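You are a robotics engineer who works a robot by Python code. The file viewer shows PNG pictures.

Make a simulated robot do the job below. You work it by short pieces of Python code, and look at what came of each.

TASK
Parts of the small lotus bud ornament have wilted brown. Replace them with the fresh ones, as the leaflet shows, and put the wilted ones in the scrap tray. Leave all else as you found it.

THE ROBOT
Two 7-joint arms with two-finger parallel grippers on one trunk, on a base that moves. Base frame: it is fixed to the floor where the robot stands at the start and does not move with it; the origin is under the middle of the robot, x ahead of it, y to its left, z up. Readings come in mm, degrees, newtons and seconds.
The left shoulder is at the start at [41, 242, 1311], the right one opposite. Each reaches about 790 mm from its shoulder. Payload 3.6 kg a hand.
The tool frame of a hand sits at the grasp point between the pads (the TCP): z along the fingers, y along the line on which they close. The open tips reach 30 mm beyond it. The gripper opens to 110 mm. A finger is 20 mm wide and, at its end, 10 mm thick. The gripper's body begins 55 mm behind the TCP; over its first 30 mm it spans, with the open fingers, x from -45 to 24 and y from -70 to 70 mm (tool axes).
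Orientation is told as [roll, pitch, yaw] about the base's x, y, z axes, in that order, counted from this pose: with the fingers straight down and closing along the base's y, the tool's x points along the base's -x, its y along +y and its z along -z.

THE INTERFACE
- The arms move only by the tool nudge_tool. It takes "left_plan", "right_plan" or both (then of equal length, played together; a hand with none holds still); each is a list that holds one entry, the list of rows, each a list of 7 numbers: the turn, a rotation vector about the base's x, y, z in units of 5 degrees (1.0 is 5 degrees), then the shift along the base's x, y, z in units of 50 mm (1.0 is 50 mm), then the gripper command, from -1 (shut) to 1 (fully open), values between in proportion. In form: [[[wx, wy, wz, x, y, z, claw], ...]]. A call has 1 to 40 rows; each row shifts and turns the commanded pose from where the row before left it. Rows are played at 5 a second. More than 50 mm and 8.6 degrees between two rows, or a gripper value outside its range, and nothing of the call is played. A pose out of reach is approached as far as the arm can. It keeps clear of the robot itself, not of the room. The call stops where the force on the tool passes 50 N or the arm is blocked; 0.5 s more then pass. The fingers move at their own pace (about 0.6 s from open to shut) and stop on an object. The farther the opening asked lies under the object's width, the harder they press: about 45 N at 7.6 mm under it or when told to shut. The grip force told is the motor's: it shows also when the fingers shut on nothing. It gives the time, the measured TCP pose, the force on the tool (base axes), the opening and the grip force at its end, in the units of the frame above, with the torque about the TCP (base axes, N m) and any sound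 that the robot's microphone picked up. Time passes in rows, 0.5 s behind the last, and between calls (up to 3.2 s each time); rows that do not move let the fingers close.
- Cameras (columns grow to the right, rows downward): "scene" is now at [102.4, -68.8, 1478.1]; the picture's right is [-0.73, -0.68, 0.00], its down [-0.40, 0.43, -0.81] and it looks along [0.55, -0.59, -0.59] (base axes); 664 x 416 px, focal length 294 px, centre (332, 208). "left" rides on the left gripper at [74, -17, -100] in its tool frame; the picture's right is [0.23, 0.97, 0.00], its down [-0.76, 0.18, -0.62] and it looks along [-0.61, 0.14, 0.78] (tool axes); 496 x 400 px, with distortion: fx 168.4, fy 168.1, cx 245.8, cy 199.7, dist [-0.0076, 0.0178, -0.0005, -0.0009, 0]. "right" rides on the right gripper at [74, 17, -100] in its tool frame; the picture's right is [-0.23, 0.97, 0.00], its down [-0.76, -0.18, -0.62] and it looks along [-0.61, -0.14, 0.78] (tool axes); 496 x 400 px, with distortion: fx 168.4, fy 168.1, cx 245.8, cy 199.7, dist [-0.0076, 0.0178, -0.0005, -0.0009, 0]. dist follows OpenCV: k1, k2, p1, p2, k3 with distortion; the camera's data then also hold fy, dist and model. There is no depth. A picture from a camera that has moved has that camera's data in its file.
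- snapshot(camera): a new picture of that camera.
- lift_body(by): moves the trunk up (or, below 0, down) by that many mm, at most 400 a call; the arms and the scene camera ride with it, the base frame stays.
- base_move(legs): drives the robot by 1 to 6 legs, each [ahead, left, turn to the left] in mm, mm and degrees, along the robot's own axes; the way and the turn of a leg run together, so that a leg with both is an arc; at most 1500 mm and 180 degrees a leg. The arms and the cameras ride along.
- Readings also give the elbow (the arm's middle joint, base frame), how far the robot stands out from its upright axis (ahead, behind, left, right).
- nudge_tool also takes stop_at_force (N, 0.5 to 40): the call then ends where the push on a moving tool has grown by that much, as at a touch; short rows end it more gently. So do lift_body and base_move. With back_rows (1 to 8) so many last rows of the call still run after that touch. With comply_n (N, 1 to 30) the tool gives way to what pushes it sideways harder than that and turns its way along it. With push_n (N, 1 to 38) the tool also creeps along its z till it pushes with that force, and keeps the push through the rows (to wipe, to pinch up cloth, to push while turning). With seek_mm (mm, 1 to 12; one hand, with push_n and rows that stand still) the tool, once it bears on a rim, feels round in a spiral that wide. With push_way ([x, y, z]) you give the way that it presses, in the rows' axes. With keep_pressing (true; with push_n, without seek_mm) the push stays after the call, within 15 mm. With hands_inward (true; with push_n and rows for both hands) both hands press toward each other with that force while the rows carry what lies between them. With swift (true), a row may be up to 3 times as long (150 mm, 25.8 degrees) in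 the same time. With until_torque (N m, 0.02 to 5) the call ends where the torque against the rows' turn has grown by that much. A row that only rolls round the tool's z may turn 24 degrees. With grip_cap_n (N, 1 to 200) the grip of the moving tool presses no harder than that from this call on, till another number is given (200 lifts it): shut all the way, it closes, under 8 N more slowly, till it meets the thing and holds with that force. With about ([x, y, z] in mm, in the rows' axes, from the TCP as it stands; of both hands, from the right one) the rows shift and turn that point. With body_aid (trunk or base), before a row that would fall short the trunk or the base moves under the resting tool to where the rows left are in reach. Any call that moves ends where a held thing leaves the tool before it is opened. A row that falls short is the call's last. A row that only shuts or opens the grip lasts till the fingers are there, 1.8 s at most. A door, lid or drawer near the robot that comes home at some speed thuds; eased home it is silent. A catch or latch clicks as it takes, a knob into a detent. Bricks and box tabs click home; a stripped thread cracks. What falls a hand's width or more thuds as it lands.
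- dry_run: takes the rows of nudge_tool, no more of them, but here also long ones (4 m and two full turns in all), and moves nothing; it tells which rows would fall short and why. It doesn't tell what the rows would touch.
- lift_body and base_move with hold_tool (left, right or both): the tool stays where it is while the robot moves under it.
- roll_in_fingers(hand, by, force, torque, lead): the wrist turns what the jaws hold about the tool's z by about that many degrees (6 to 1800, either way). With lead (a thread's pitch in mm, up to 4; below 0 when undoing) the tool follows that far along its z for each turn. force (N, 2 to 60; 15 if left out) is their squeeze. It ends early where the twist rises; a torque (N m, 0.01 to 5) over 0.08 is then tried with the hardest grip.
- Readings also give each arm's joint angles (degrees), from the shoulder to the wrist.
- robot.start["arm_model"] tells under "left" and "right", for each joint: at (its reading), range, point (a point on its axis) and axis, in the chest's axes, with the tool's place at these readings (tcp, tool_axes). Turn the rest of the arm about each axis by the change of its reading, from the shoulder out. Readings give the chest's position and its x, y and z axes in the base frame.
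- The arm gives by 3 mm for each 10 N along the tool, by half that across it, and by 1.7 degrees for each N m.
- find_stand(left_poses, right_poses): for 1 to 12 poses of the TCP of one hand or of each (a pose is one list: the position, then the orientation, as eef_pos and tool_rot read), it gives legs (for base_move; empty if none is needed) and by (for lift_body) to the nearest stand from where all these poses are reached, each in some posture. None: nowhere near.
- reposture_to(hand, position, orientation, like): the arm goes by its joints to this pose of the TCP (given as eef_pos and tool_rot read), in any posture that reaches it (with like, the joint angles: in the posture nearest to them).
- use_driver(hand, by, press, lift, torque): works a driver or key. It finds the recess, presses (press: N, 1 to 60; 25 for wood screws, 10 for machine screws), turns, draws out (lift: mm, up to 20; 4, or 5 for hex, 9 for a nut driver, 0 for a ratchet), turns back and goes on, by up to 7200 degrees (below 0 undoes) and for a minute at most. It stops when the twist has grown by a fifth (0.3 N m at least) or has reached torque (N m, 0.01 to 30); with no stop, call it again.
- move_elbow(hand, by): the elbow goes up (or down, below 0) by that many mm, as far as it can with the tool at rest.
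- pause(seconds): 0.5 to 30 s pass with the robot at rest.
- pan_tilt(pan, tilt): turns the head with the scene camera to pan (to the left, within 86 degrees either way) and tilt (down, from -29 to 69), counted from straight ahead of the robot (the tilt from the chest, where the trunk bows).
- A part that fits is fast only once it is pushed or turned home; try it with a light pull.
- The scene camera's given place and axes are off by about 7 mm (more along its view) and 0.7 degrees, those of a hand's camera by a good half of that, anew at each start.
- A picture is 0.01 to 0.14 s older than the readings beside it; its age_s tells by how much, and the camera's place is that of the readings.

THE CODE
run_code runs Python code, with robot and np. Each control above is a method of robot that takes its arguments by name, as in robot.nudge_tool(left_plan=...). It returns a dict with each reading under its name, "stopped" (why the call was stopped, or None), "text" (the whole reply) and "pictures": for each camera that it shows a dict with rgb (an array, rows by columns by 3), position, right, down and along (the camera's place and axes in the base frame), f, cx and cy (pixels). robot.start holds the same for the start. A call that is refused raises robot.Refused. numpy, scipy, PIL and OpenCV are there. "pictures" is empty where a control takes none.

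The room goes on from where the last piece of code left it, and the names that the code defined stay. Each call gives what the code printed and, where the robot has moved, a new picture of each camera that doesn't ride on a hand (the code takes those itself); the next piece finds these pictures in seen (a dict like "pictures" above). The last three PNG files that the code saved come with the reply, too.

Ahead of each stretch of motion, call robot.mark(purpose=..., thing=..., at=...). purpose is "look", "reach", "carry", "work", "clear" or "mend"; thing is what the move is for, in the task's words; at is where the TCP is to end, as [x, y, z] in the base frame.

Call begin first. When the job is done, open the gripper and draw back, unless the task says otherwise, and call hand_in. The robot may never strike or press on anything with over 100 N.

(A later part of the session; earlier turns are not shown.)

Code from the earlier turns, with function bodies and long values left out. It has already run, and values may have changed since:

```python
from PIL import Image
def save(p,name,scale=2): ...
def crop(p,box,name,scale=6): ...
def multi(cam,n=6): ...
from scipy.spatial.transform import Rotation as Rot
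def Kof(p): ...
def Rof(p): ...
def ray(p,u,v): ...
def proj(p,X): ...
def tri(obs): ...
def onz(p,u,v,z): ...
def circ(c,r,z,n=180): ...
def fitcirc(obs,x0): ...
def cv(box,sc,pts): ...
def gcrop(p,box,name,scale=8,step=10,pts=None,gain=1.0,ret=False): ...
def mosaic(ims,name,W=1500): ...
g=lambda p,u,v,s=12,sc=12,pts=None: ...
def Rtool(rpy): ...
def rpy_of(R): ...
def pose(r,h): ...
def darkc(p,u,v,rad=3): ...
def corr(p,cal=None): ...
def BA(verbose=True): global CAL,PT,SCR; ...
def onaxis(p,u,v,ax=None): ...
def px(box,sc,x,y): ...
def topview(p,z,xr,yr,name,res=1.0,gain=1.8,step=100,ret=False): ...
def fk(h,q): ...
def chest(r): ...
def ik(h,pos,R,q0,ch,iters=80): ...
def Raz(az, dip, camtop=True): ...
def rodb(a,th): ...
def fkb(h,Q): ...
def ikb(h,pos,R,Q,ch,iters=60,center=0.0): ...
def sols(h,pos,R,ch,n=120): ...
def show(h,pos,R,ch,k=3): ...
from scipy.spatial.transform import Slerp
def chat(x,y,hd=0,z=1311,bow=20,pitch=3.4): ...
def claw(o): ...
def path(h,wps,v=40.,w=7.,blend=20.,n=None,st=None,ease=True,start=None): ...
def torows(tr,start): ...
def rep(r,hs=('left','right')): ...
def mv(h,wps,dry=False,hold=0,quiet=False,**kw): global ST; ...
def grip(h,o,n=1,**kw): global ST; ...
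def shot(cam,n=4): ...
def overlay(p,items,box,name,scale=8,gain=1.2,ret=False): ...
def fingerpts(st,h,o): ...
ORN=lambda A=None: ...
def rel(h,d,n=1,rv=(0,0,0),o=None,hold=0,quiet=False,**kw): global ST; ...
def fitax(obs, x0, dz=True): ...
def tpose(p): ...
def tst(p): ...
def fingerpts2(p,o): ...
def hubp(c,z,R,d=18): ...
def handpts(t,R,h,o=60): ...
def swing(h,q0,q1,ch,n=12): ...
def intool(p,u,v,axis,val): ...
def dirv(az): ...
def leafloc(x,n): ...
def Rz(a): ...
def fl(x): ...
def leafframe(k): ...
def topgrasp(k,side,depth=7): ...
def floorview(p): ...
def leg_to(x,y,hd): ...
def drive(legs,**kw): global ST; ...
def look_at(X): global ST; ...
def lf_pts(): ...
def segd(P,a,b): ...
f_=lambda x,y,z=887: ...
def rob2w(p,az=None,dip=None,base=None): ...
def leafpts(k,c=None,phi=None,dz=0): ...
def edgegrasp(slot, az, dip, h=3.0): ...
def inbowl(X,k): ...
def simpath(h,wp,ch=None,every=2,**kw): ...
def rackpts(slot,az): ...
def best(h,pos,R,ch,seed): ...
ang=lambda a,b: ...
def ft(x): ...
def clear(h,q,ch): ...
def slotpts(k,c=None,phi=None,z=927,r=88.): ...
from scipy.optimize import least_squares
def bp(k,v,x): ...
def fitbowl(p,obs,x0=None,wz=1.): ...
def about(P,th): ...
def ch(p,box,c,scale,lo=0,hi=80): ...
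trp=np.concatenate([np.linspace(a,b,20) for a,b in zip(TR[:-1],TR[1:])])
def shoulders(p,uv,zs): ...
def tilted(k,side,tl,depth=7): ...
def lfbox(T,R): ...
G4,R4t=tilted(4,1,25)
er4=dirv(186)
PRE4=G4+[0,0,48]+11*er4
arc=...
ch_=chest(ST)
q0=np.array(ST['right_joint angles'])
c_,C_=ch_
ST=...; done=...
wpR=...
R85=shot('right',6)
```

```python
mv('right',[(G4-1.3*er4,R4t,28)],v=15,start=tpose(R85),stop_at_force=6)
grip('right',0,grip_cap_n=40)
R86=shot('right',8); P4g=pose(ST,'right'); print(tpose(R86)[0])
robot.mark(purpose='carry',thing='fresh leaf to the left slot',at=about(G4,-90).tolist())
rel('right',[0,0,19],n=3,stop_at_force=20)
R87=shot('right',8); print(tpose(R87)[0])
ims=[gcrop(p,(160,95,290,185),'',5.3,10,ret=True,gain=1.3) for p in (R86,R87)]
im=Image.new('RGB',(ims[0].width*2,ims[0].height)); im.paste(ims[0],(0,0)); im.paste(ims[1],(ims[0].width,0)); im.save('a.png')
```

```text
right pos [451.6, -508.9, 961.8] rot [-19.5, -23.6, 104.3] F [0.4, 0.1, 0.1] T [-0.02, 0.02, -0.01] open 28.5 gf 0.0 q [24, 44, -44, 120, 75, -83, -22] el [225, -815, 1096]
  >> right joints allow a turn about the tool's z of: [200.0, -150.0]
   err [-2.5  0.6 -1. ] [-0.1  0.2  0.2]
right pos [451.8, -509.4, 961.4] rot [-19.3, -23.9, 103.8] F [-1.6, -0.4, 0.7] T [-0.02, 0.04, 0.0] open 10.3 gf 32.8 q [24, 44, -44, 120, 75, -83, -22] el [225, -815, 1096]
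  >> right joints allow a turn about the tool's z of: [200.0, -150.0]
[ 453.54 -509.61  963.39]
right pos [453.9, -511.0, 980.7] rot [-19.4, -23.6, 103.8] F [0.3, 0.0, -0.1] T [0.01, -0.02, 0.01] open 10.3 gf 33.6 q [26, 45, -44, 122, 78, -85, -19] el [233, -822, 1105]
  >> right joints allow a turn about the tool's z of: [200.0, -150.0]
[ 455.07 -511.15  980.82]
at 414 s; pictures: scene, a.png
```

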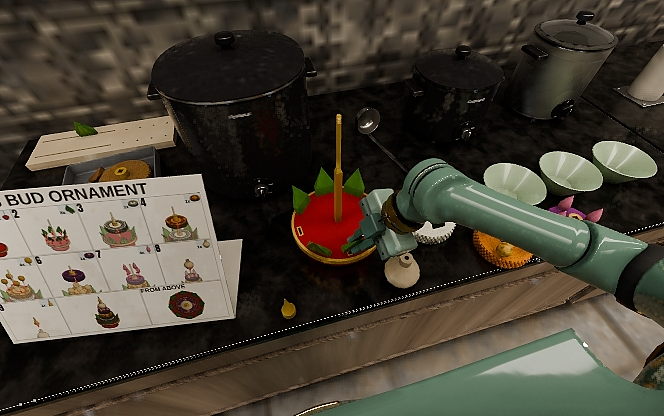

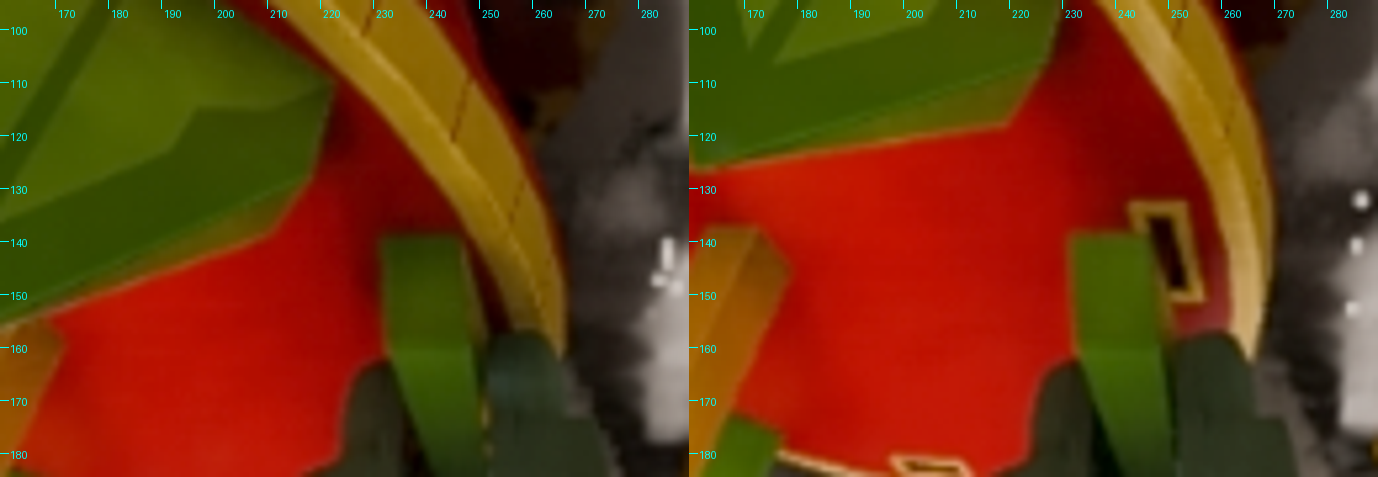

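```python
gcrop(R87,(234,124,266,160),'a.png',24,5,gain=1.5)
ims=[gcrop(R86,(160,115,230,170),'',9,10,ret=True,gain=1.5),gcrop(R87,(165,98,235,153),'',9,10,ret=True,gain=1.5)]
im=Image.new('RGB',(ims[0].width*2,ims[0].height)); im.paste(ims[0],(0,0)); im.paste(ims[1],(ims[0].width,0)); im.save('b.png')
ims=[gcrop(p,(0,90,260,260),'',2.7,20,ret=True,gain=1.5) for p in (R86,R87)]
im=Image.new('RGB',(ims[0].width*2,ims[0].height)); im.paste(ims[0],(0,0)); im.paste(ims[1],(ims[0].width,0)); im.save('c.png')
```

```text
at 414 s; pictures: a.png, b.png, c.png
```

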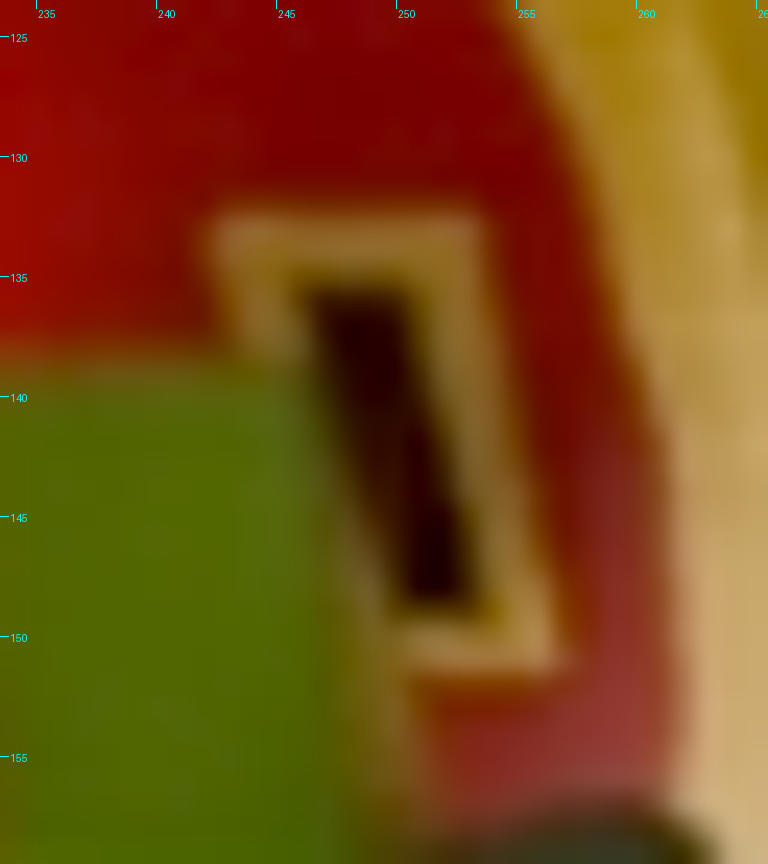

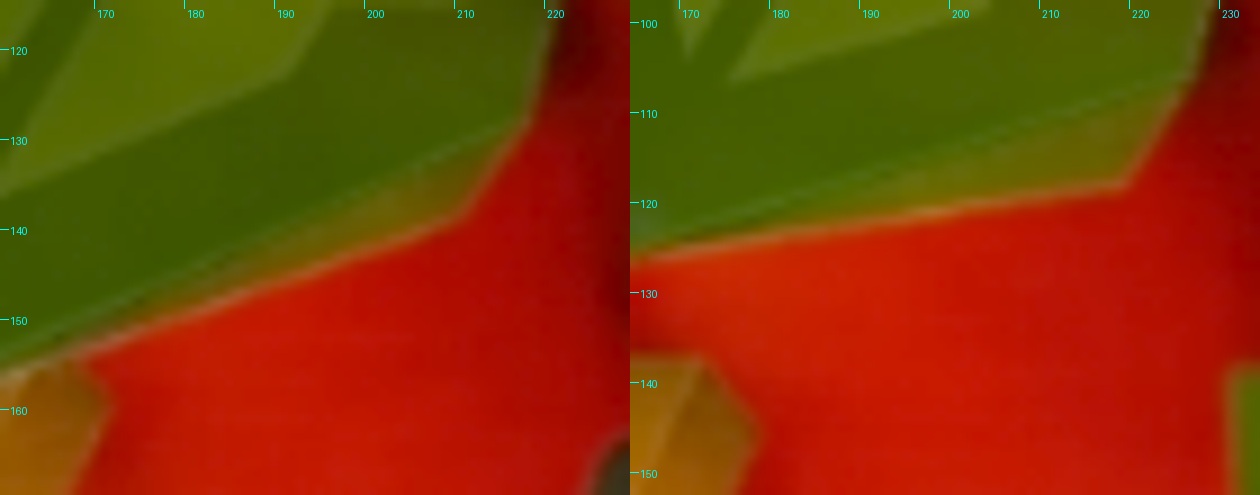

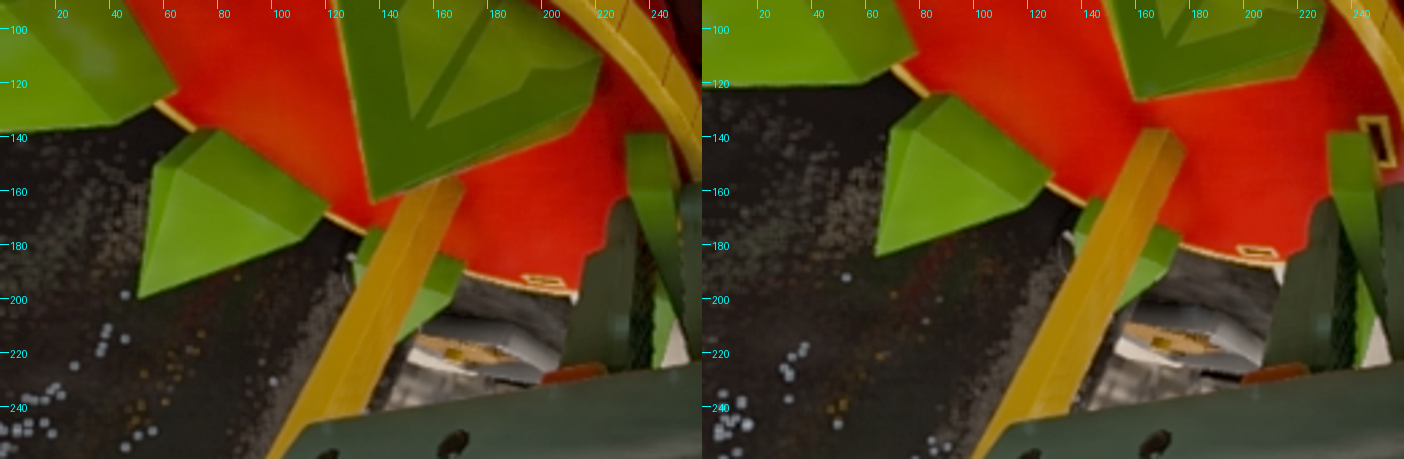

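```python
M=[((211,138.7),(219.8,118),927),((218.5,127.8),(227,105.7),944),((137.5,164.3),(160.7,126.7),989),((172,159.7),(179.3,145.5),927),((50.3,200),(63.7,184.7),989),((121.3,165.6),(129.6,154.4),927),((65.5,123.5),(79.3,108.7),927),((200.5,193.2),(204.8,182.6),927)]
p87=corr(R87); t87,Rt87=tpose(R87); X=np.array([onz(p87,*b,z) for a,b,z in M]); UV=np.array([a for a,b,z in M])
def moved(X,x,t): # points as seen if the hand moved by x[:3] and turned by x[3:] about t
    return (X-t-x[:3])@Rot.from_rotvec(np.radians(x[3:])).as_matrix()+t
s=least_squares(lambda x:np.concatenate([(proj(p87,moved(X,x,t87))-UV).ravel(),x[3:]*1.5]),np.zeros(6)); x=s.x
print(x.round(2),Rz(-186)@x[:3],s.fun.round(1))
SLC=[(242.3,132.3),(253.6,132.3),(256.8,151.3)]
Pc=np.array([onz(p87,u,v,927) for u,v in SLC]); slot87=(Pc[0]+Pc[2])/2
print([inbowl(p_,4).round(1) for p_ in Pc], inbowl(slot87,4))
TAB=moved(slot87[None],x,t87)[0]-t87; print('slot rel TCP lifted',Rz(-186)@(slot87-t87),'seated',Rz(-186)@TAB)
TABt=Rt87.T@TAB; print(TABt)
```

```text
[ -1.26  -0.4  -18.85  -0.35  -0.04   0.18] [  1.3    0.27 -18.85] [ 1.  -2.7 -1.1  0.6  0.2  0.6 -0.2  0.2 -0.2  0.1  0.3  0.7  0.5 -0.5 -0.6  0.9 -0.5 -0.1  0.3]
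[array([ 82.6,  14.3, 927. ]), array([ 92.6,  14.2, 927. ]), array([ 91.6,  -9.6, 927. ])] [ 87.1    2.35 927.  ]
slot rel TCP lifted [-10.26  -9.09 -53.82] seated [-11.59  -9.53 -34.91]
[ 6.75 -0.41 37.39]
at 414 s; pictures: none, as the robot has not moved
```

```python
P4m=np.array([452.6,-509.8,962.2])
arc=[(about(P4m,-th)+[0,0,dz],Rz(-th)@R4t,None) for th,dz in ((3,75),(25,100),(45,105),(65,100),(87,75),(90,20))]
mv('right',arc,blend=12,start=(np.array([454,-510.5,981]),R4t))
R88=shot('right',8); print(tpose(R88)[0])
ims=[gcrop(p,(232,122,268,162),'',19,5,ret=True,gain=1.5) for p in (R87,R88)]
im=Image.new('RGB',(ims[0].width*2,ims[0].height)); im.paste(ims[0],(0,0)); im.paste(ims[1],(ims[0].width,0)); im.save('a.png')
ims=[gcrop(p,(40,90,270,260),'',3,20,ret=True,gain=1.5) for p in (R87,R88)]
im=Image.new('RGB',(ims[0].width*2,ims[0].height)); im.paste(ims[0],(0,0)); im.paste(ims[1],(ims[0].width,0)); im.save('c.png')
```

```text
right pos [528.0, -390.1, 983.6] rot [-19.7, -23.6, 14.1] F [-0.8, -0.9, -0.2] T [-0.02, 0.01, -0.03] open 10.3 gf 33.3 q [55, 8, -75, 92, 71, -133, 112] el [363, -623, 1123]
  >> right joints allow a turn about the tool's z of: [90.0, -290.0]
   err [-2.4  0.9  1.4] [-0.   0.1 -0.1]
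[ 528.66 -390.08  983.28]
at 417 s; pictures: scene, a.png, c.png
```

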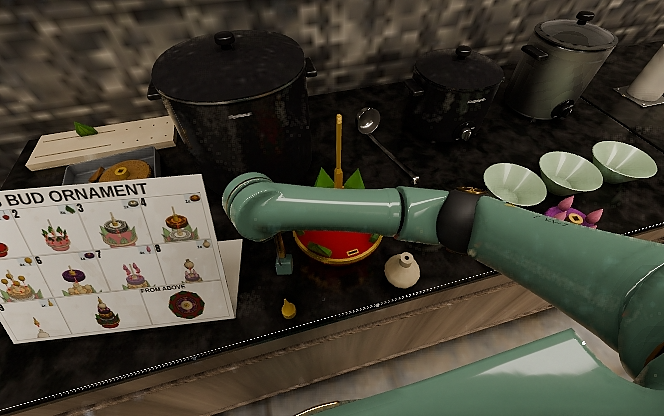

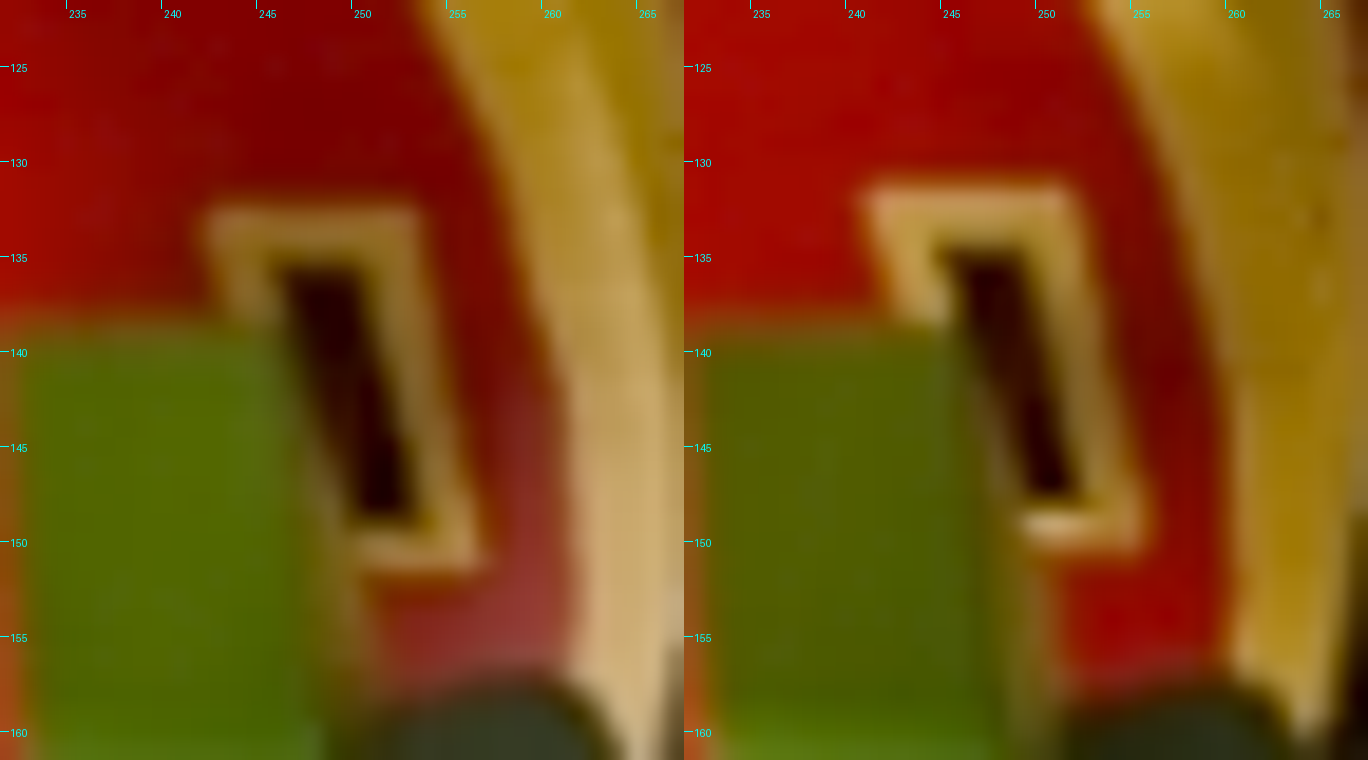

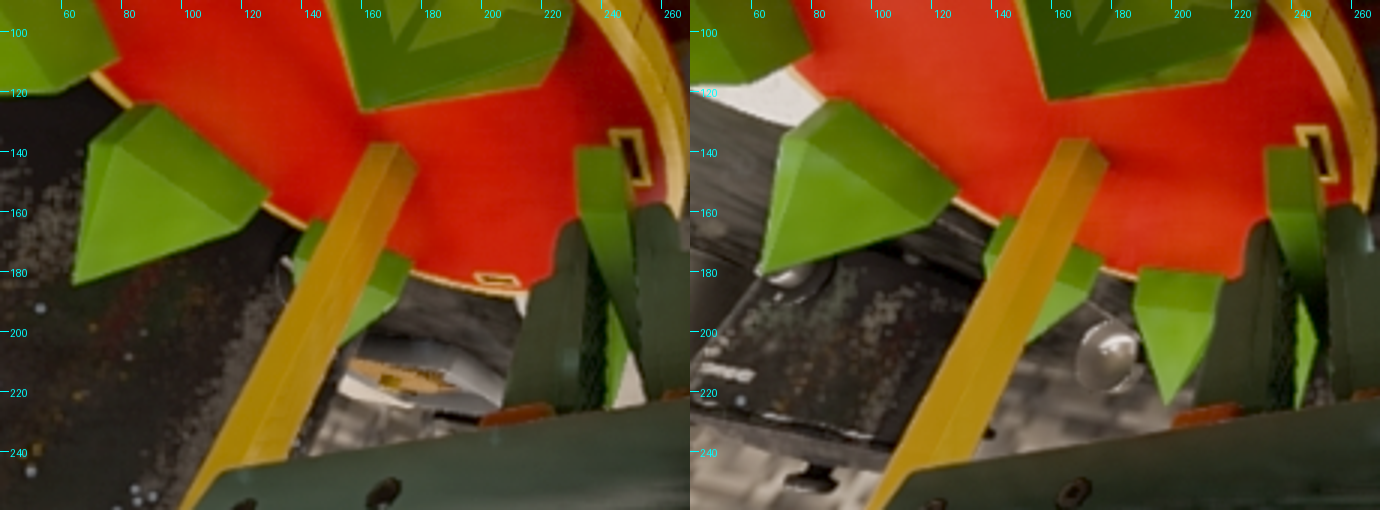

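```python
ims=[gcrop(p,(158,128,188,156),'',22,5,ret=True,gain=1.5) for p in (R87,R88)]
im=Image.new('RGB',(ims[0].width*2,ims[0].height)); im.paste(ims[0],(0,0)); im.paste(ims[1],(ims[0].width,0)); im.save('a.png')
ims=[gcrop(p,(60,110,140,195),'',8,10,ret=True,gain=1.5) for p in (R87,R88)]
im=Image.new('RGB',(ims[0].width*2,ims[0].height)); im.paste(ims[0],(0,0)); im.paste(ims[1],(ims[0].width,0)); im.save('b.png')
t88,Rt88=tpose(R88); p88=corr(R88)
for zt in (981,982,983,984):
    zz=927+t88[2]-zt
    Pc=np.array([onz(p88,u,v,zz) for u,v in [(240.8,131.2),(252,131.2),(255.7,150.3)]]); sl_=(Pc[0]+Pc[2])/2
    rd=onz(p88,179.2,144.3,zz)
    print(zt,'slot',(Rz(-96)@(sl_-t88)).round(2),'rod-slot',(Rz(-96)@(rd-sl_)).round(2))
print('ref rod-slot',Rz(-186)@(onz(p87,179.3,145.5,927)-slot87), t87[2])
```

```text
981 slot [-11.55  -8.06 -54.  ] rod-slot [-78.36  -5.76   0.  ]
982 slot [-11.98  -9.13 -55.  ] rod-slot [-79.09  -5.81   0.  ]
983 slot [-12.4  -10.19 -56.  ] rod-slot [-79.83  -5.87   0.  ]
984 slot [-12.82 -11.26 -57.  ] rod-slot [-80.56  -5.92   0.  ]
ref rod-slot [-79.81  -5.53   0.  ] 980.8183130391276
at 417 s; pictures: a.png, b.png
```

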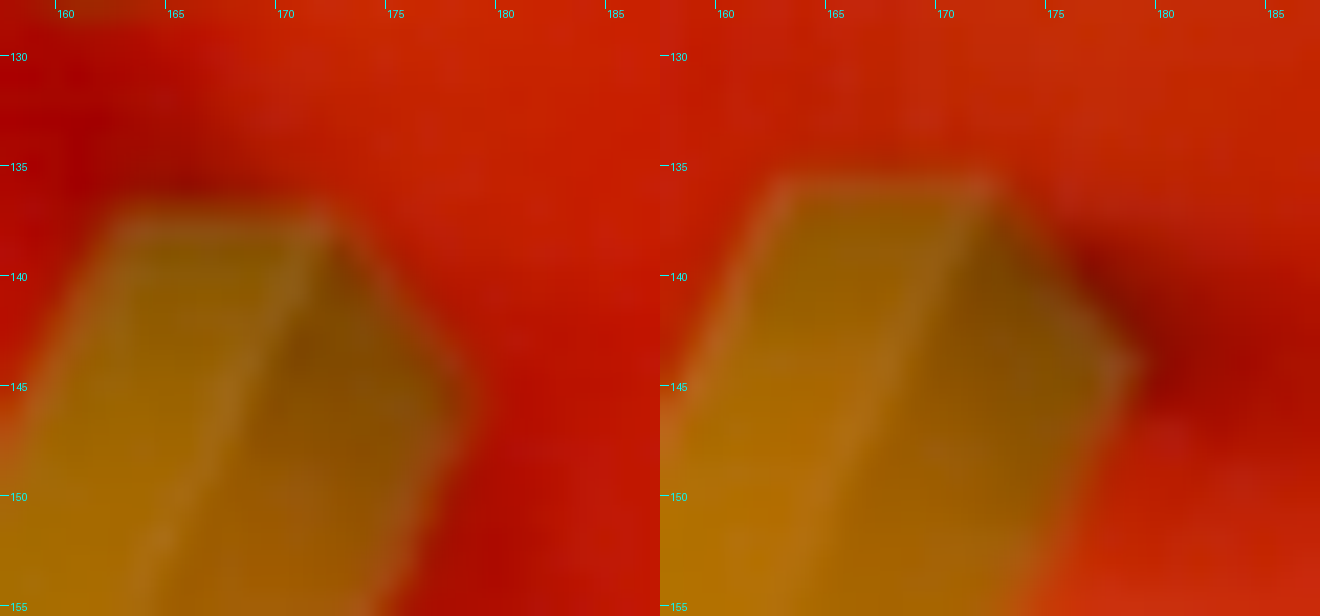

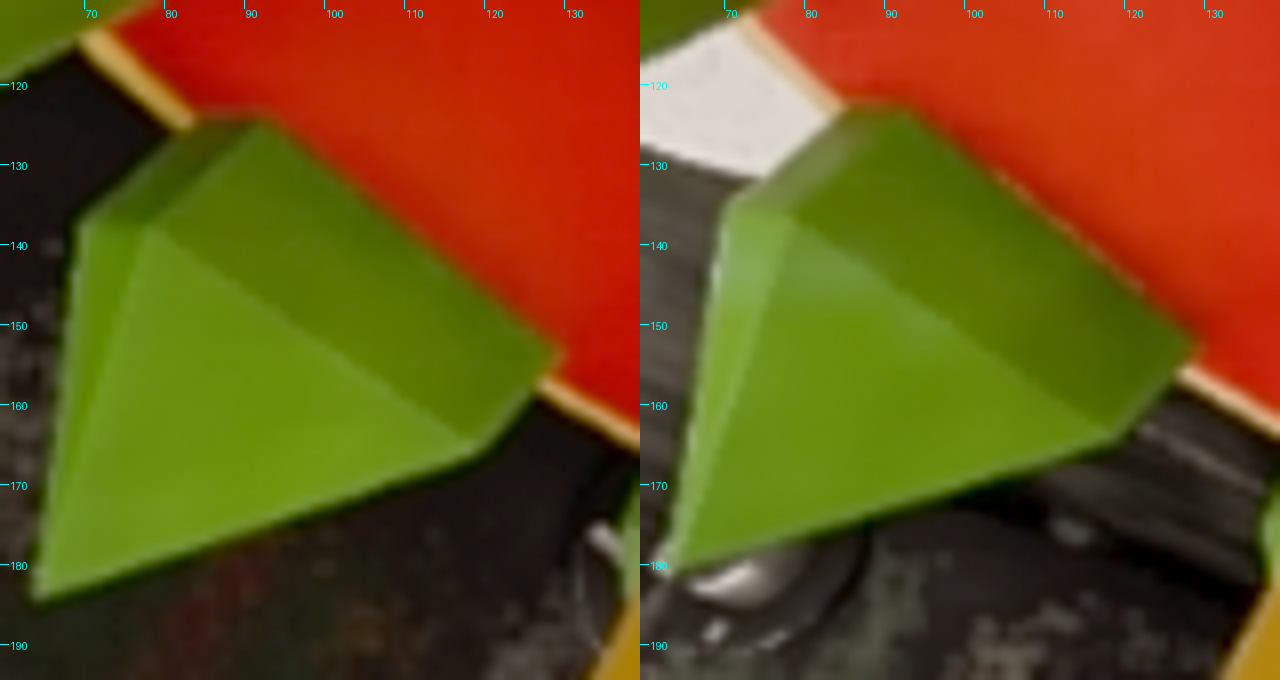

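```python
d=Rz(96)@[-0.55,-0.7,0]
rows=[[0,0,0,d[0]/50,d[1]/50,-2.5/50,-1]]+[[0,0,0,0,0,-2.7/50,-1]]*8
ST=robot.nudge_tool(right_plan=[rows],stop_at_force=6); rep(ST,('right',))
R89=shot('right',8); print(tpose(R89)[0])
ims=[gcrop(p,(160,95,290,185),'',5.3,10,ret=True,gain=1.3) for p in (R86,R89)]
im=Image.new('RGB',(ims[0].width*2,ims[0].height)); im.paste(ims[0],(0,0)); im.paste(ims[1],(ims[0].width,0)); im.save('a.png')
```

```text
STOPPED: stopped in row 9 (right hand): the force on the tool changed by as much as was asked; the commanded pose now lies on the row's line, as far along as the tool got
right pos [531.2, -391.0, 961.3] rot [-19.8, -23.7, 14.1] F [-1.0, -0.7, 1.6] T [-0.06, -0.05, -0.02] open 10.3 gf 33.5 q [54, 8, -77, 90, 66, -127, 108] el [358, -620, 1118]
  >> right joints allow a turn about the tool's z of: [100.0, -290.0]
  >> stopped in row 9 (right hand): the force on the tool changed by as much as was asked; the commanded pose now lies on the row's line, as far along as the tool got
[ 530.74 -389.86  962.39]
at 420 s; pictures: scene, a.png
```

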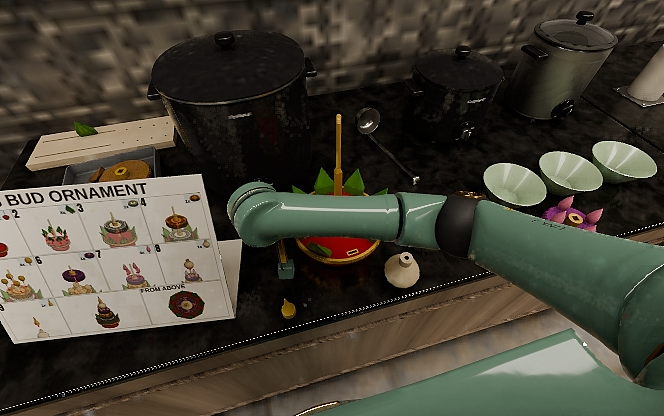

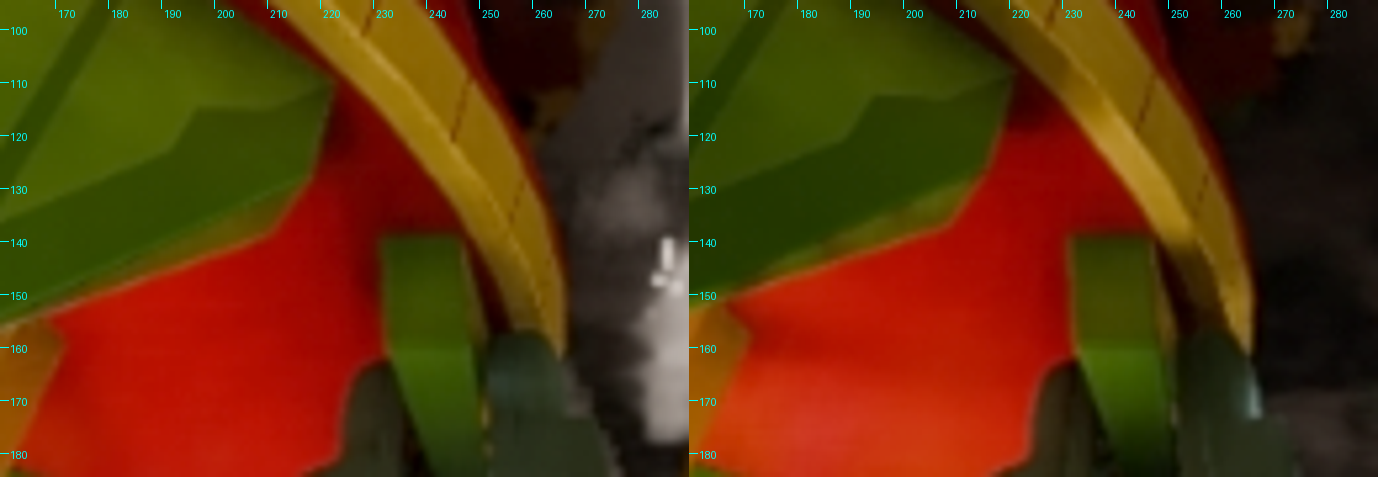

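```python
robot.mark(purpose='work',thing='fresh leaf in the left slot',at=pose(ST,'right')[0].tolist())
rows=[[0,0,0,0,0,-1/50,-1]]*4
ST=robot.nudge_tool(right_plan=[rows],stop_at_force=9); rep(ST,('right',))
P2R,R2R=pose(ST,'right')
PW,RW=rob2w([385,-470,1062],-8,40); print(PW)
sl=Slerp([0,1],Rot.from_matrix([R2R,RW])); print(np.degrees(Rot.from_matrix(RW@R2R.T).as_rotvec()))
wp=[(P2R+[-8,9,55],R2R,30),((470,-420,1075),Rz(35)@R4t@np.eye(3) if 0 else Rz(-55)@R4t,30),((425,-520,1085),Rz(0)@R4t,34),((430,-680,1085),Rz(45)@R4t,38),(PW,RW,40)]
simpath('right',wp,every=2); mv('right',wp,dry=True)
```

```text
right pos [531.2, -390.9, 961.2] rot [-19.7, -23.9, 14.1] F [-1.4, -1.8, 9.6] T [-0.12, 0.01, -0.01] open 10.3 gf 32.7 q [54, 8, -77, 89, 66, -127, 108] el [358, -620, 1118]
  >> right joints allow a turn about the tool's z of: [100.0, -290.0]
[ 461.86 -830.87 1062.  ]
[-97.91  20.04 124.89]
[ 522. -385. 1012.] [56, 7, -73, 96, 77, -141, 115] [0.] {'lf': [407, 165, 122, 41], 'rod': [148, 147, 66, 61], 'el': [365, -620, 1129]}
[ 502. -397. 1040.] [56, 13, -72, 108, 80, -142, 107] [0.] {'lf': [437, 213, 144, 73], 'rod': [158, 143, 62, 57], 'el': [366, -652, 1133]}
[ 481. -412. 1063.] [56, 20, -70, 120, 82, -138, 94] [0.] {'lf': [471, 261, 165, 122], 'rod': [172, 143, 62, 57], 'el': [362, -687, 1138]}
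[ 465. -432. 1076.] [54, 27, -66, 128, 80, -130, 77] [0.] {'lf': [510, 301, 189, 153], 'rod': [185, 143, 61, 56], 'el': [349, -725, 1139]}
[ 454. -456. 1079.] [51, 35, -61, 134, 79, -118, 55] [0.] {'lf': [555, 336, 216, 186], 'rod': [189, 142, 60, 55], 'el': [325, -768, 1140]}
[ 443. -481. 1081.] [47, 44, -55, 137, 81, -106, 32] [0.] {'lf': [587, 368, 244, 221], 'rod': [195, 148, 66, 61], 'el': [299, -808, 1149]}
[ 431. -506. 1084.] [44, 52, -50, 137, 88, -96, 9] [0.] {'lf': [604, 398, 271, 237], 'rod': [206, 160, 78, 73], 'el': [272, -842, 1164]}
[ 426. -541. 1085.] [41, 60, -44, 134, 99, -88, -16] [0.] {'lf': [609, 431, 306, 265], 'rod': [220, 174, 93, 88], 'el': [243, -872, 1187]}
[ 427. -590. 1085.] [38, 68, -40, 128, 114, -86, -43] [0.] {'lf': [609, 471, 351, 305], 'rod': [245, 199, 116, 111], 'el': [217, -895, 1212]}
[ 429. -639. 1085.] [37, 72, -37, 119, 128, -93, -66] [0.] {'lf': [609, 509, 398, 348], 'rod': [275, 231, 150, 145], 'el': [205, -904, 1229]}
[ 431. -683. 1084.] [37, 74, -37, 113, 135, -101, -80] [0.] {'lf': [609, 540, 440, 390], 'rod': [303, 263, 185, 180], 'el': [199, -909, 1239]}
[ 436. -710. 1080.] [32, 79, -33, 117, 124, -94, -89] [0.] {'lf': [609, 552, 465, 416], 'rod': [316, 281, 204, 201], 'el': [180, -918, 1259]}
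[ 442. -737. 1076.] [25, 87, -31, 122, 110, -79, -98] [0.] {'lf': [609, 562, 490, 435], 'rod': [330, 299, 223, 220], 'el': [158, -926, 1292]}
[ 448. -763. 1072.] [21, 96, -35, 127, 91, -61, -103] [0.] {'lf': [609, 574, 515, 455], 'rod': [347, 318, 243, 238], 'el': [141, -928, 1334]}
[ 453. -790. 1068.] [21, 102, -43, 129, 66, -46, -98] [0.] {'lf': [609, 587, 540, 477], 'rod': [366, 338, 262, 257], 'el': [130, -926, 1360]}
[ 459. -816. 1064.] [26, 103, -56, 130, 34, -39, -84] [0.] {'lf': [609, 602, 566, 501], 'rod': [388, 360, 283, 278], 'el': [119, -926, 1363]}
[ 462. -831. 1062.] [30, 103, -64, 129, 15, -38, -74] [0.] {'lf': [609, 612, 580, 513], 'rod': [402, 372, 295, 290], 'el': [114, -927, 1358]}
34 rows: every row is in reach
at 421 s; pictures: scene
```

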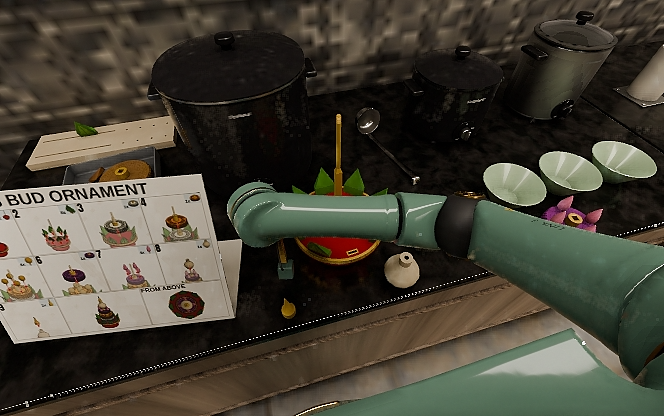

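```python
wp=[(P2R+[-8,9,55],R2R,30),((462,-415,1075),sl(0.2).as_matrix(),30),((425,-550,1085),sl(0.55).as_matrix(),34),(PW,RW,40)]
simpath('right',wp,every=2,blend=14); r=mv('right',wp,dry=True,blend=14)
```

```text
[ 521. -384. 1014.] [56, 7, -72, 95, 78, -143, 117] [0.] {'lf': [403, 163, 121, 39], 'rod': [149, 149, 68, 62], 'el': [365, -616, 1129]}
[ 496. -397. 1042.] [60, 9, -76, 104, 99, -162, 126] [0.] {'lf': [412, 199, 142, 65], 'rod': [159, 158, 76, 59], 'el': [377, -628, 1146]}
[ 470. -411. 1068.] [73, 12, -88, 112, 115, -164, 130] [0.] {'lf': [423, 237, 167, 108], 'rod': [162, 171, 89, 63], 'el': [404, -641, 1204]}
[ 455. -439. 1077.] [78, 16, -94, 120, 119, -164, 124] [0.] {'lf': [446, 265, 200, 149], 'rod': [175, 171, 90, 57], 'el': [410, -662, 1231]}
[ 446. -472. 1079.] [81, 21, -98, 127, 118, -164, 113] [0.] {'lf': [475, 292, 234, 193], 'rod': [191, 170, 89, 56], 'el': [408, -690, 1243]}
[ 437. -506. 1082.] [82, 27, -102, 134, 115, -164, 101] [0.] {'lf': [507, 322, 268, 219], 'rod': [212, 176, 95, 66], 'el': [401, -720, 1250]}
[ 428. -539. 1084.] [82, 34, -104, 141, 109, -164, 86] [0.] {'lf': [543, 354, 303, 241], 'rod': [236, 189, 107, 84], 'el': [385, -756, 1250]}
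[ 430. -585. 1082.] [63, 48, -88, 144, 85, -158, 48] [18.] {'lf': [592, 381, 349, 274], 'rod': [245, 194, 107, 103], 'el': [319, -821, 1197]}
[ 437. -640. 1078.] [61, 64, -88, 144, 55, -125, 6] [36.] {'lf': [609, 424, 407, 326], 'rod': [256, 218, 131, 127], 'el': [259, -880, 1227]}
[ 444. -694. 1073.] [64, 79, -93, 144, 39, -97, -24] [25.] {'lf': [609, 479, 459, 376], 'rod': [294, 260, 177, 172], 'el': [197, -915, 1269]}
[ 451. -747. 1069.] [65, 91, -94, 142, 29, -72, -49] [0.] {'lf': [609, 530, 499, 421], 'rod': [334, 299, 223, 218], 'el': [142, -929, 1299]}
[ 458. -801. 1064.] [64, 99, -94, 134, 24, -50, -74] [0.] {'lf': [609, 582, 551, 480], 'rod': [376, 345, 269, 264], 'el': [104, -930, 1320]}
[ 462. -831. 1062.] [63, 102, -92, 129, 24, -39, -87] [0.] {'lf': [609, 612, 580, 513], 'rod': [402, 372, 295, 290], 'el': [93, -930, 1328]}
26 rows: right hand would fall short: row 16, 17, 18, 19, 20, 21, 22, 23, 24, 25 (row 16: joint 4 at its end (1 is at the shoulder); short by 27.0 mm and 7.0 degrees; another posture of the arm reaches the last pose; with body_aid the robot looks for a place from which the rows are in reach)
at 421 s; pictures: scene
```

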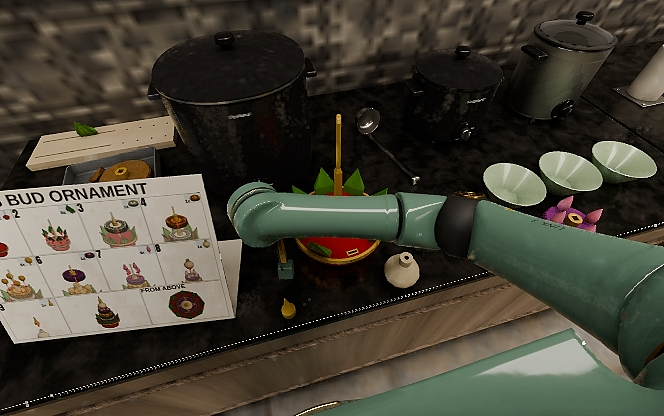

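```python
R4=topgrasp(4,1)[1]
PW,RW=rob2w([370,-440,1062],-8,62); print(PW)
wp=[(P2R+[-8,9,55],R2R,30),((470,-420,1075),Rz(-55)@R4t,30),((432,-545,1080),R4,34),(PW,RW,40)]
simpath('right',wp,every=3,blend=14); r=mv('right',wp,dry=True,blend=14)
assert 'every row is in reach' in r['text']
robot.mark(purpose='clear',thing='fresh leaf in the left slot',at=PW.tolist())
grip('right',30)
mv('right',wp,blend=14)
S90=shot('scene'); gcrop(S90,(275,150,405,280),'a.png',8,20,gain=1.3)
R90=shot('right'); gcrop(R90,(0,0,496,400),'b.png',2,50)
```

```text
[ 445.72 -801.47 1062.  ]
[ 512. -390. 1029.] [56, 10, -72, 102, 80, -143, 112] [0.] {'lf': [420, 189, 134, 53], 'rod': [153, 146, 64, 59], 'el': [366, -635, 1131]}
[ 480. -413. 1064.] [56, 20, -70, 120, 82, -138, 94] [0.] {'lf': [472, 262, 165, 124], 'rod': [173, 143, 62, 57], 'el': [362, -688, 1138]}
[ 460. -453. 1076.] [56, 30, -66, 129, 87, -133, 72] [0.] {'lf': [525, 310, 211, 181], 'rod': [183, 139, 57, 49], 'el': [349, -740, 1150]}
[ 445. -503. 1078.] [55, 39, -62, 134, 95, -131, 48] [0.] {'lf': [569, 347, 263, 232], 'rod': [188, 144, 61, 56], 'el': [329, -786, 1164]}
[ 433. -555. 1079.] [53, 49, -58, 137, 101, -129, 23] [0.] {'lf': [597, 384, 316, 260], 'rod': [201, 164, 82, 77], 'el': [301, -827, 1178]}
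[ 436. -621. 1075.] [43, 60, -47, 139, 94, -121, -12] [0.] {'lf': [609, 430, 378, 308], 'rod': [229, 198, 117, 112], 'el': [247, -872, 1190]}
[ 440. -688. 1070.] [31, 74, -38, 138, 85, -102, -49] [0.] {'lf': [609, 482, 443, 367], 'rod': [270, 245, 170, 166], 'el': [190, -909, 1231]}
[ 443. -755. 1065.] [21, 91, -36, 134, 76, -74, -84] [0.] {'lf': [609, 540, 507, 437], 'rod': [321, 300, 228, 223], 'el': [149, -928, 1309]}
[ 446. -801. 1062.] [19, 101, -40, 129, 71, -54, -107] [0.] {'lf': [609, 583, 553, 486], 'rod': [361, 343, 267, 263], 'el': [133, -927, 1356]}
27 rows: every row is in reach
right pos [531.5, -390.5, 960.8] rot [-19.9, -23.7, 14.1] F [0.3, 0.2, -0.1] T [-0.02, -0.03, -0.04] open 30.3 gf 0.0 q [54, 8, -77, 89, 66, -128, 108] el [358, -620, 1119]
  >> right joints allow a turn about the tool's z of: [100.0, -290.0]
right pos [444.0, -803.1, 1057.6] rot [0.5, 27.7, 174.4] F [0.5, 0.7, 0.6] T [0.0, -0.02, 0.0] open 39.8 gf 0.0 q [25, 100, -46, 129, 71, -56, -108] el [129, -928, 1348]
  >> right joints allow a turn about the tool's z of: [280.0, -160.0]
   err [-1.7 -1.6 -4.4] [-0.4  0.3 -0. ]
at 428 s; pictures: scene, a.png, b.png
```

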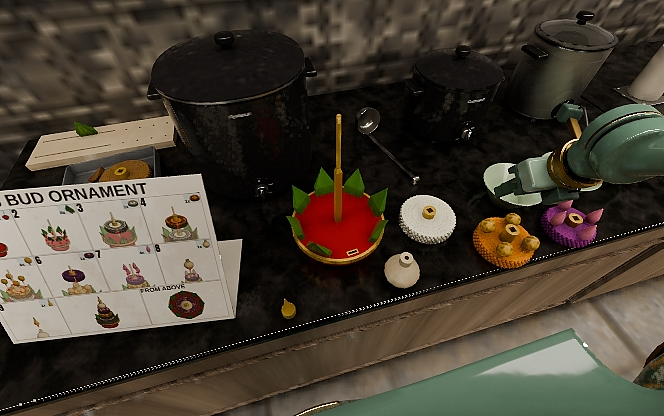

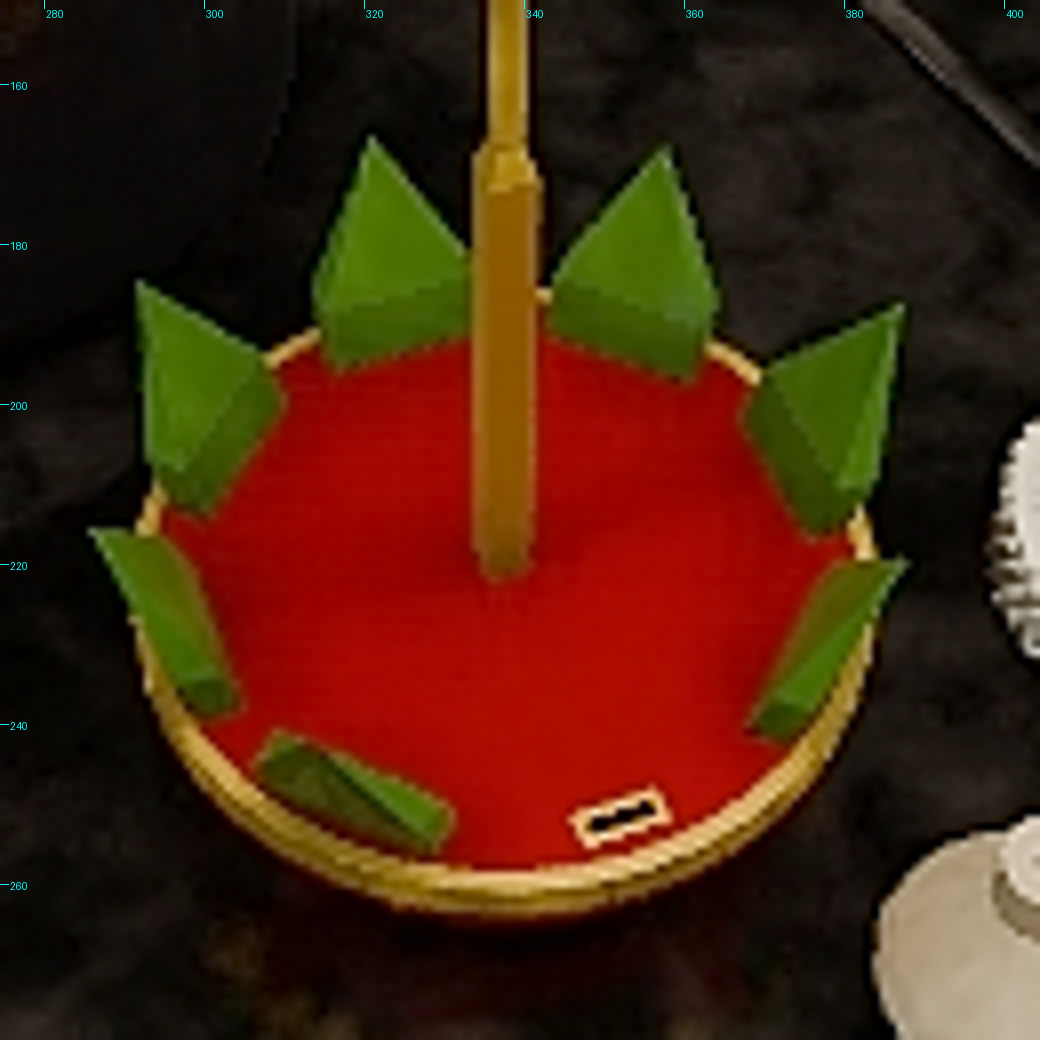

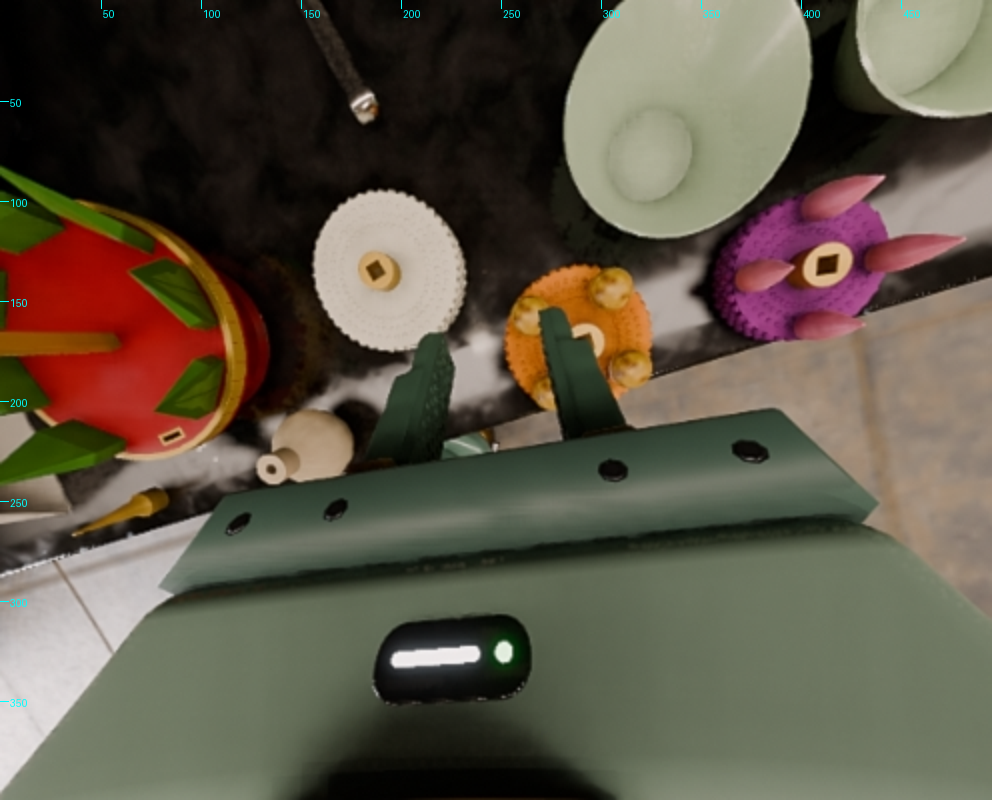

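```python
robot.mark(purpose='carry',thing='wilted leaf to the scrap tray',at=[850,130,915])
drive([leg_to(72,252,-61)])
look_at((900,150,870))
L91=shot('left'); overlay(L91,[trp],(40,90,220,240),'a.png',6)
ch_=chest(ST); q0=np.array([ST['left_joint angles']],float)
for P_,az,dip in [((815,105,903),-30,55),((830,120,903),-25,55),((850,140,903),-15,50),((820,90,903),-35,62),((900,165,903),-12,50)]:
    R_=Raz(az,dip); wp=[((690,70,1245),Raz(-48,40),None),((820,120,1160),Raz((az-45)/2,dip),None),(np.array(P_)+[0,0,100],R_,None),(P_,R_,None)]
    q=q0.copy(); cl=[]
    for p_,Rr,_ in path('left',wp)[0]:
        q,e,_=ikb('left',p_,Rr,q,ch_,20); cl.append(clear('left',q[0],ch_)['lf'])
    print(P_,az,dip,q.round().astype(int).tolist(),e.round(),np.min(cl,0),cl[-1],clear('left',q[0],ch_)['el']); mv('left',wp,dry=True)
```

```text
left pos [578.3, 30.9, 1238.5] rot [0.3, 51.7, 125.0] F [0.7, 0.1, -0.2] T [0.02, 0.01, 0.0] open 10.3 gf 31.8 q [87, 80, -73, 138, 77, -89, -87] el [604, 416, 1310]
right pos [-124.6, -287.9, 1058.1] rot [0.6, 27.6, 112.4] F [-0.1, 0.0, 0.9] T [0.04, -0.02, -0.03] open 39.8 gf 0.0 q [25, 100, -46, 129, 71, -56, -108] el [-382, -68, 1346]
  >> cut short: leg 1
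base [70.4, 247.4, -60.0] chest [82.5, 231.2, 1311.3] t 433.2
head [53.9, 37.2]
(815, 105, 903) -30 55 [[59, 66, -90, 72, 56, -38, -104]] [0.] [232  87  94  85] [232, 87, 94, 85] [601, 365, 1223]
15 rows: every row is in reach
(830, 120, 903) -25 55 [[59, 66, -90, 69, 57, -39, -101]] [0.] [232  97 105  93] [232, 97, 105, 93] [601, 365, 1223]
15 rows: every row is in reach
(850, 140, 903) -15 50 [[58, 65, -91, 68, 47, -43, -82]] [0.] [230  98 105  98] [230, 98, 105, 109] [600, 364, 1220]
16 rows: every row is in reach
(820, 90, 903) -35 62 [[60, 62, -87, 63, 78, -42, -129]] [0.] [210  96 122  98] [210, 96, 123, 100] [600, 343, 1217]
16 rows: every row is in reach
(900, 165, 903) -12 50 [[58, 62, -90, 52, 58, -35, -98]] [0.] [210 130 122  98] [210, 130, 156, 149] [598, 346, 1210]
16 rows: every row is in reach
at 435 s; pictures: scene, a.png
```

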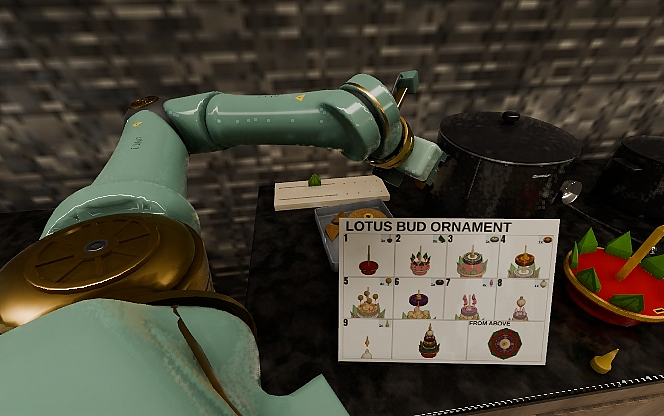

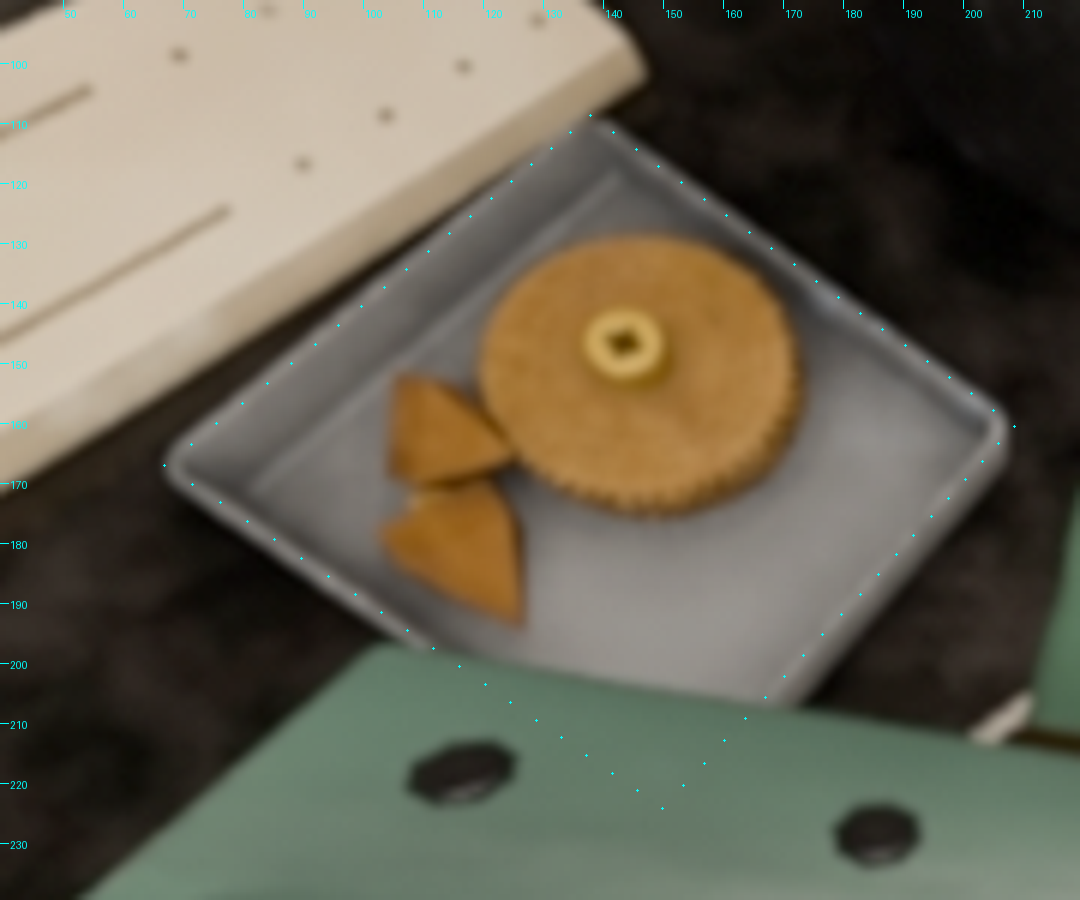

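```python
print([onz(corr(L91),u,v,z).round() for u,v,z in [(140,188,856),(126,193,862),(122,171,866),(135,173,868),(148,175,868),(160,172,868)]])
for P_,az,dip in [((800,95,906),-35,68),((798,100,906),-30,72),((795,90,906),-40,75)]:
    R_=Raz(az,dip); wp=[((700,70,1240),Raz(-50,45),None),((810,100,1150),Raz((az-45)/2,dip-8),None),(np.array(P_)+[5,0,100],R_,None),(P_,R_,None)]
    q=q0.copy(); cl=[]
    for p_,Rr,_ in path('left',wp)[0]:
        q,e,_=ikb('left',p_,Rr,q,ch_,20); cl.append(clear('left',q[0],ch_)['lf'])
    print(P_,az,dip,q.round().astype(int).tolist(),e.round(),np.min(cl,0),cl[-1],clear('left',q[0],ch_)['el']); mv('left',wp,dry=True)
```

```text
[array([810., 118., 856.]), array([820., 151., 862.]), array([873., 118., 866.]), array([846.,  98., 868.]), array([819.,  78., 868.]), array([805.,  50., 868.])]
(800, 95, 906) -35 68 [[61, 63, -87, 66, 85, -49, -130]] [0.] [216  93 121  92] [216, 93, 121, 92] [602, 347, 1223]
15 rows: every row is in reach
(798, 100, 906) -30 72 [[62, 62, -86, 64, 89, -56, -126]] [0.] [209  93 121  95] [209, 93, 128, 98] [602, 340, 1222]
15 rows: every row is in reach
(795, 90, 906) -40 75 [[62, 59, -84, 59, 96, -58, -142]] [0.] [197  94 121  95] [197, 94, 140, 96] [600, 328, 1218]
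15 rows: every row is in reach
at 435 s; pictures: scene
```

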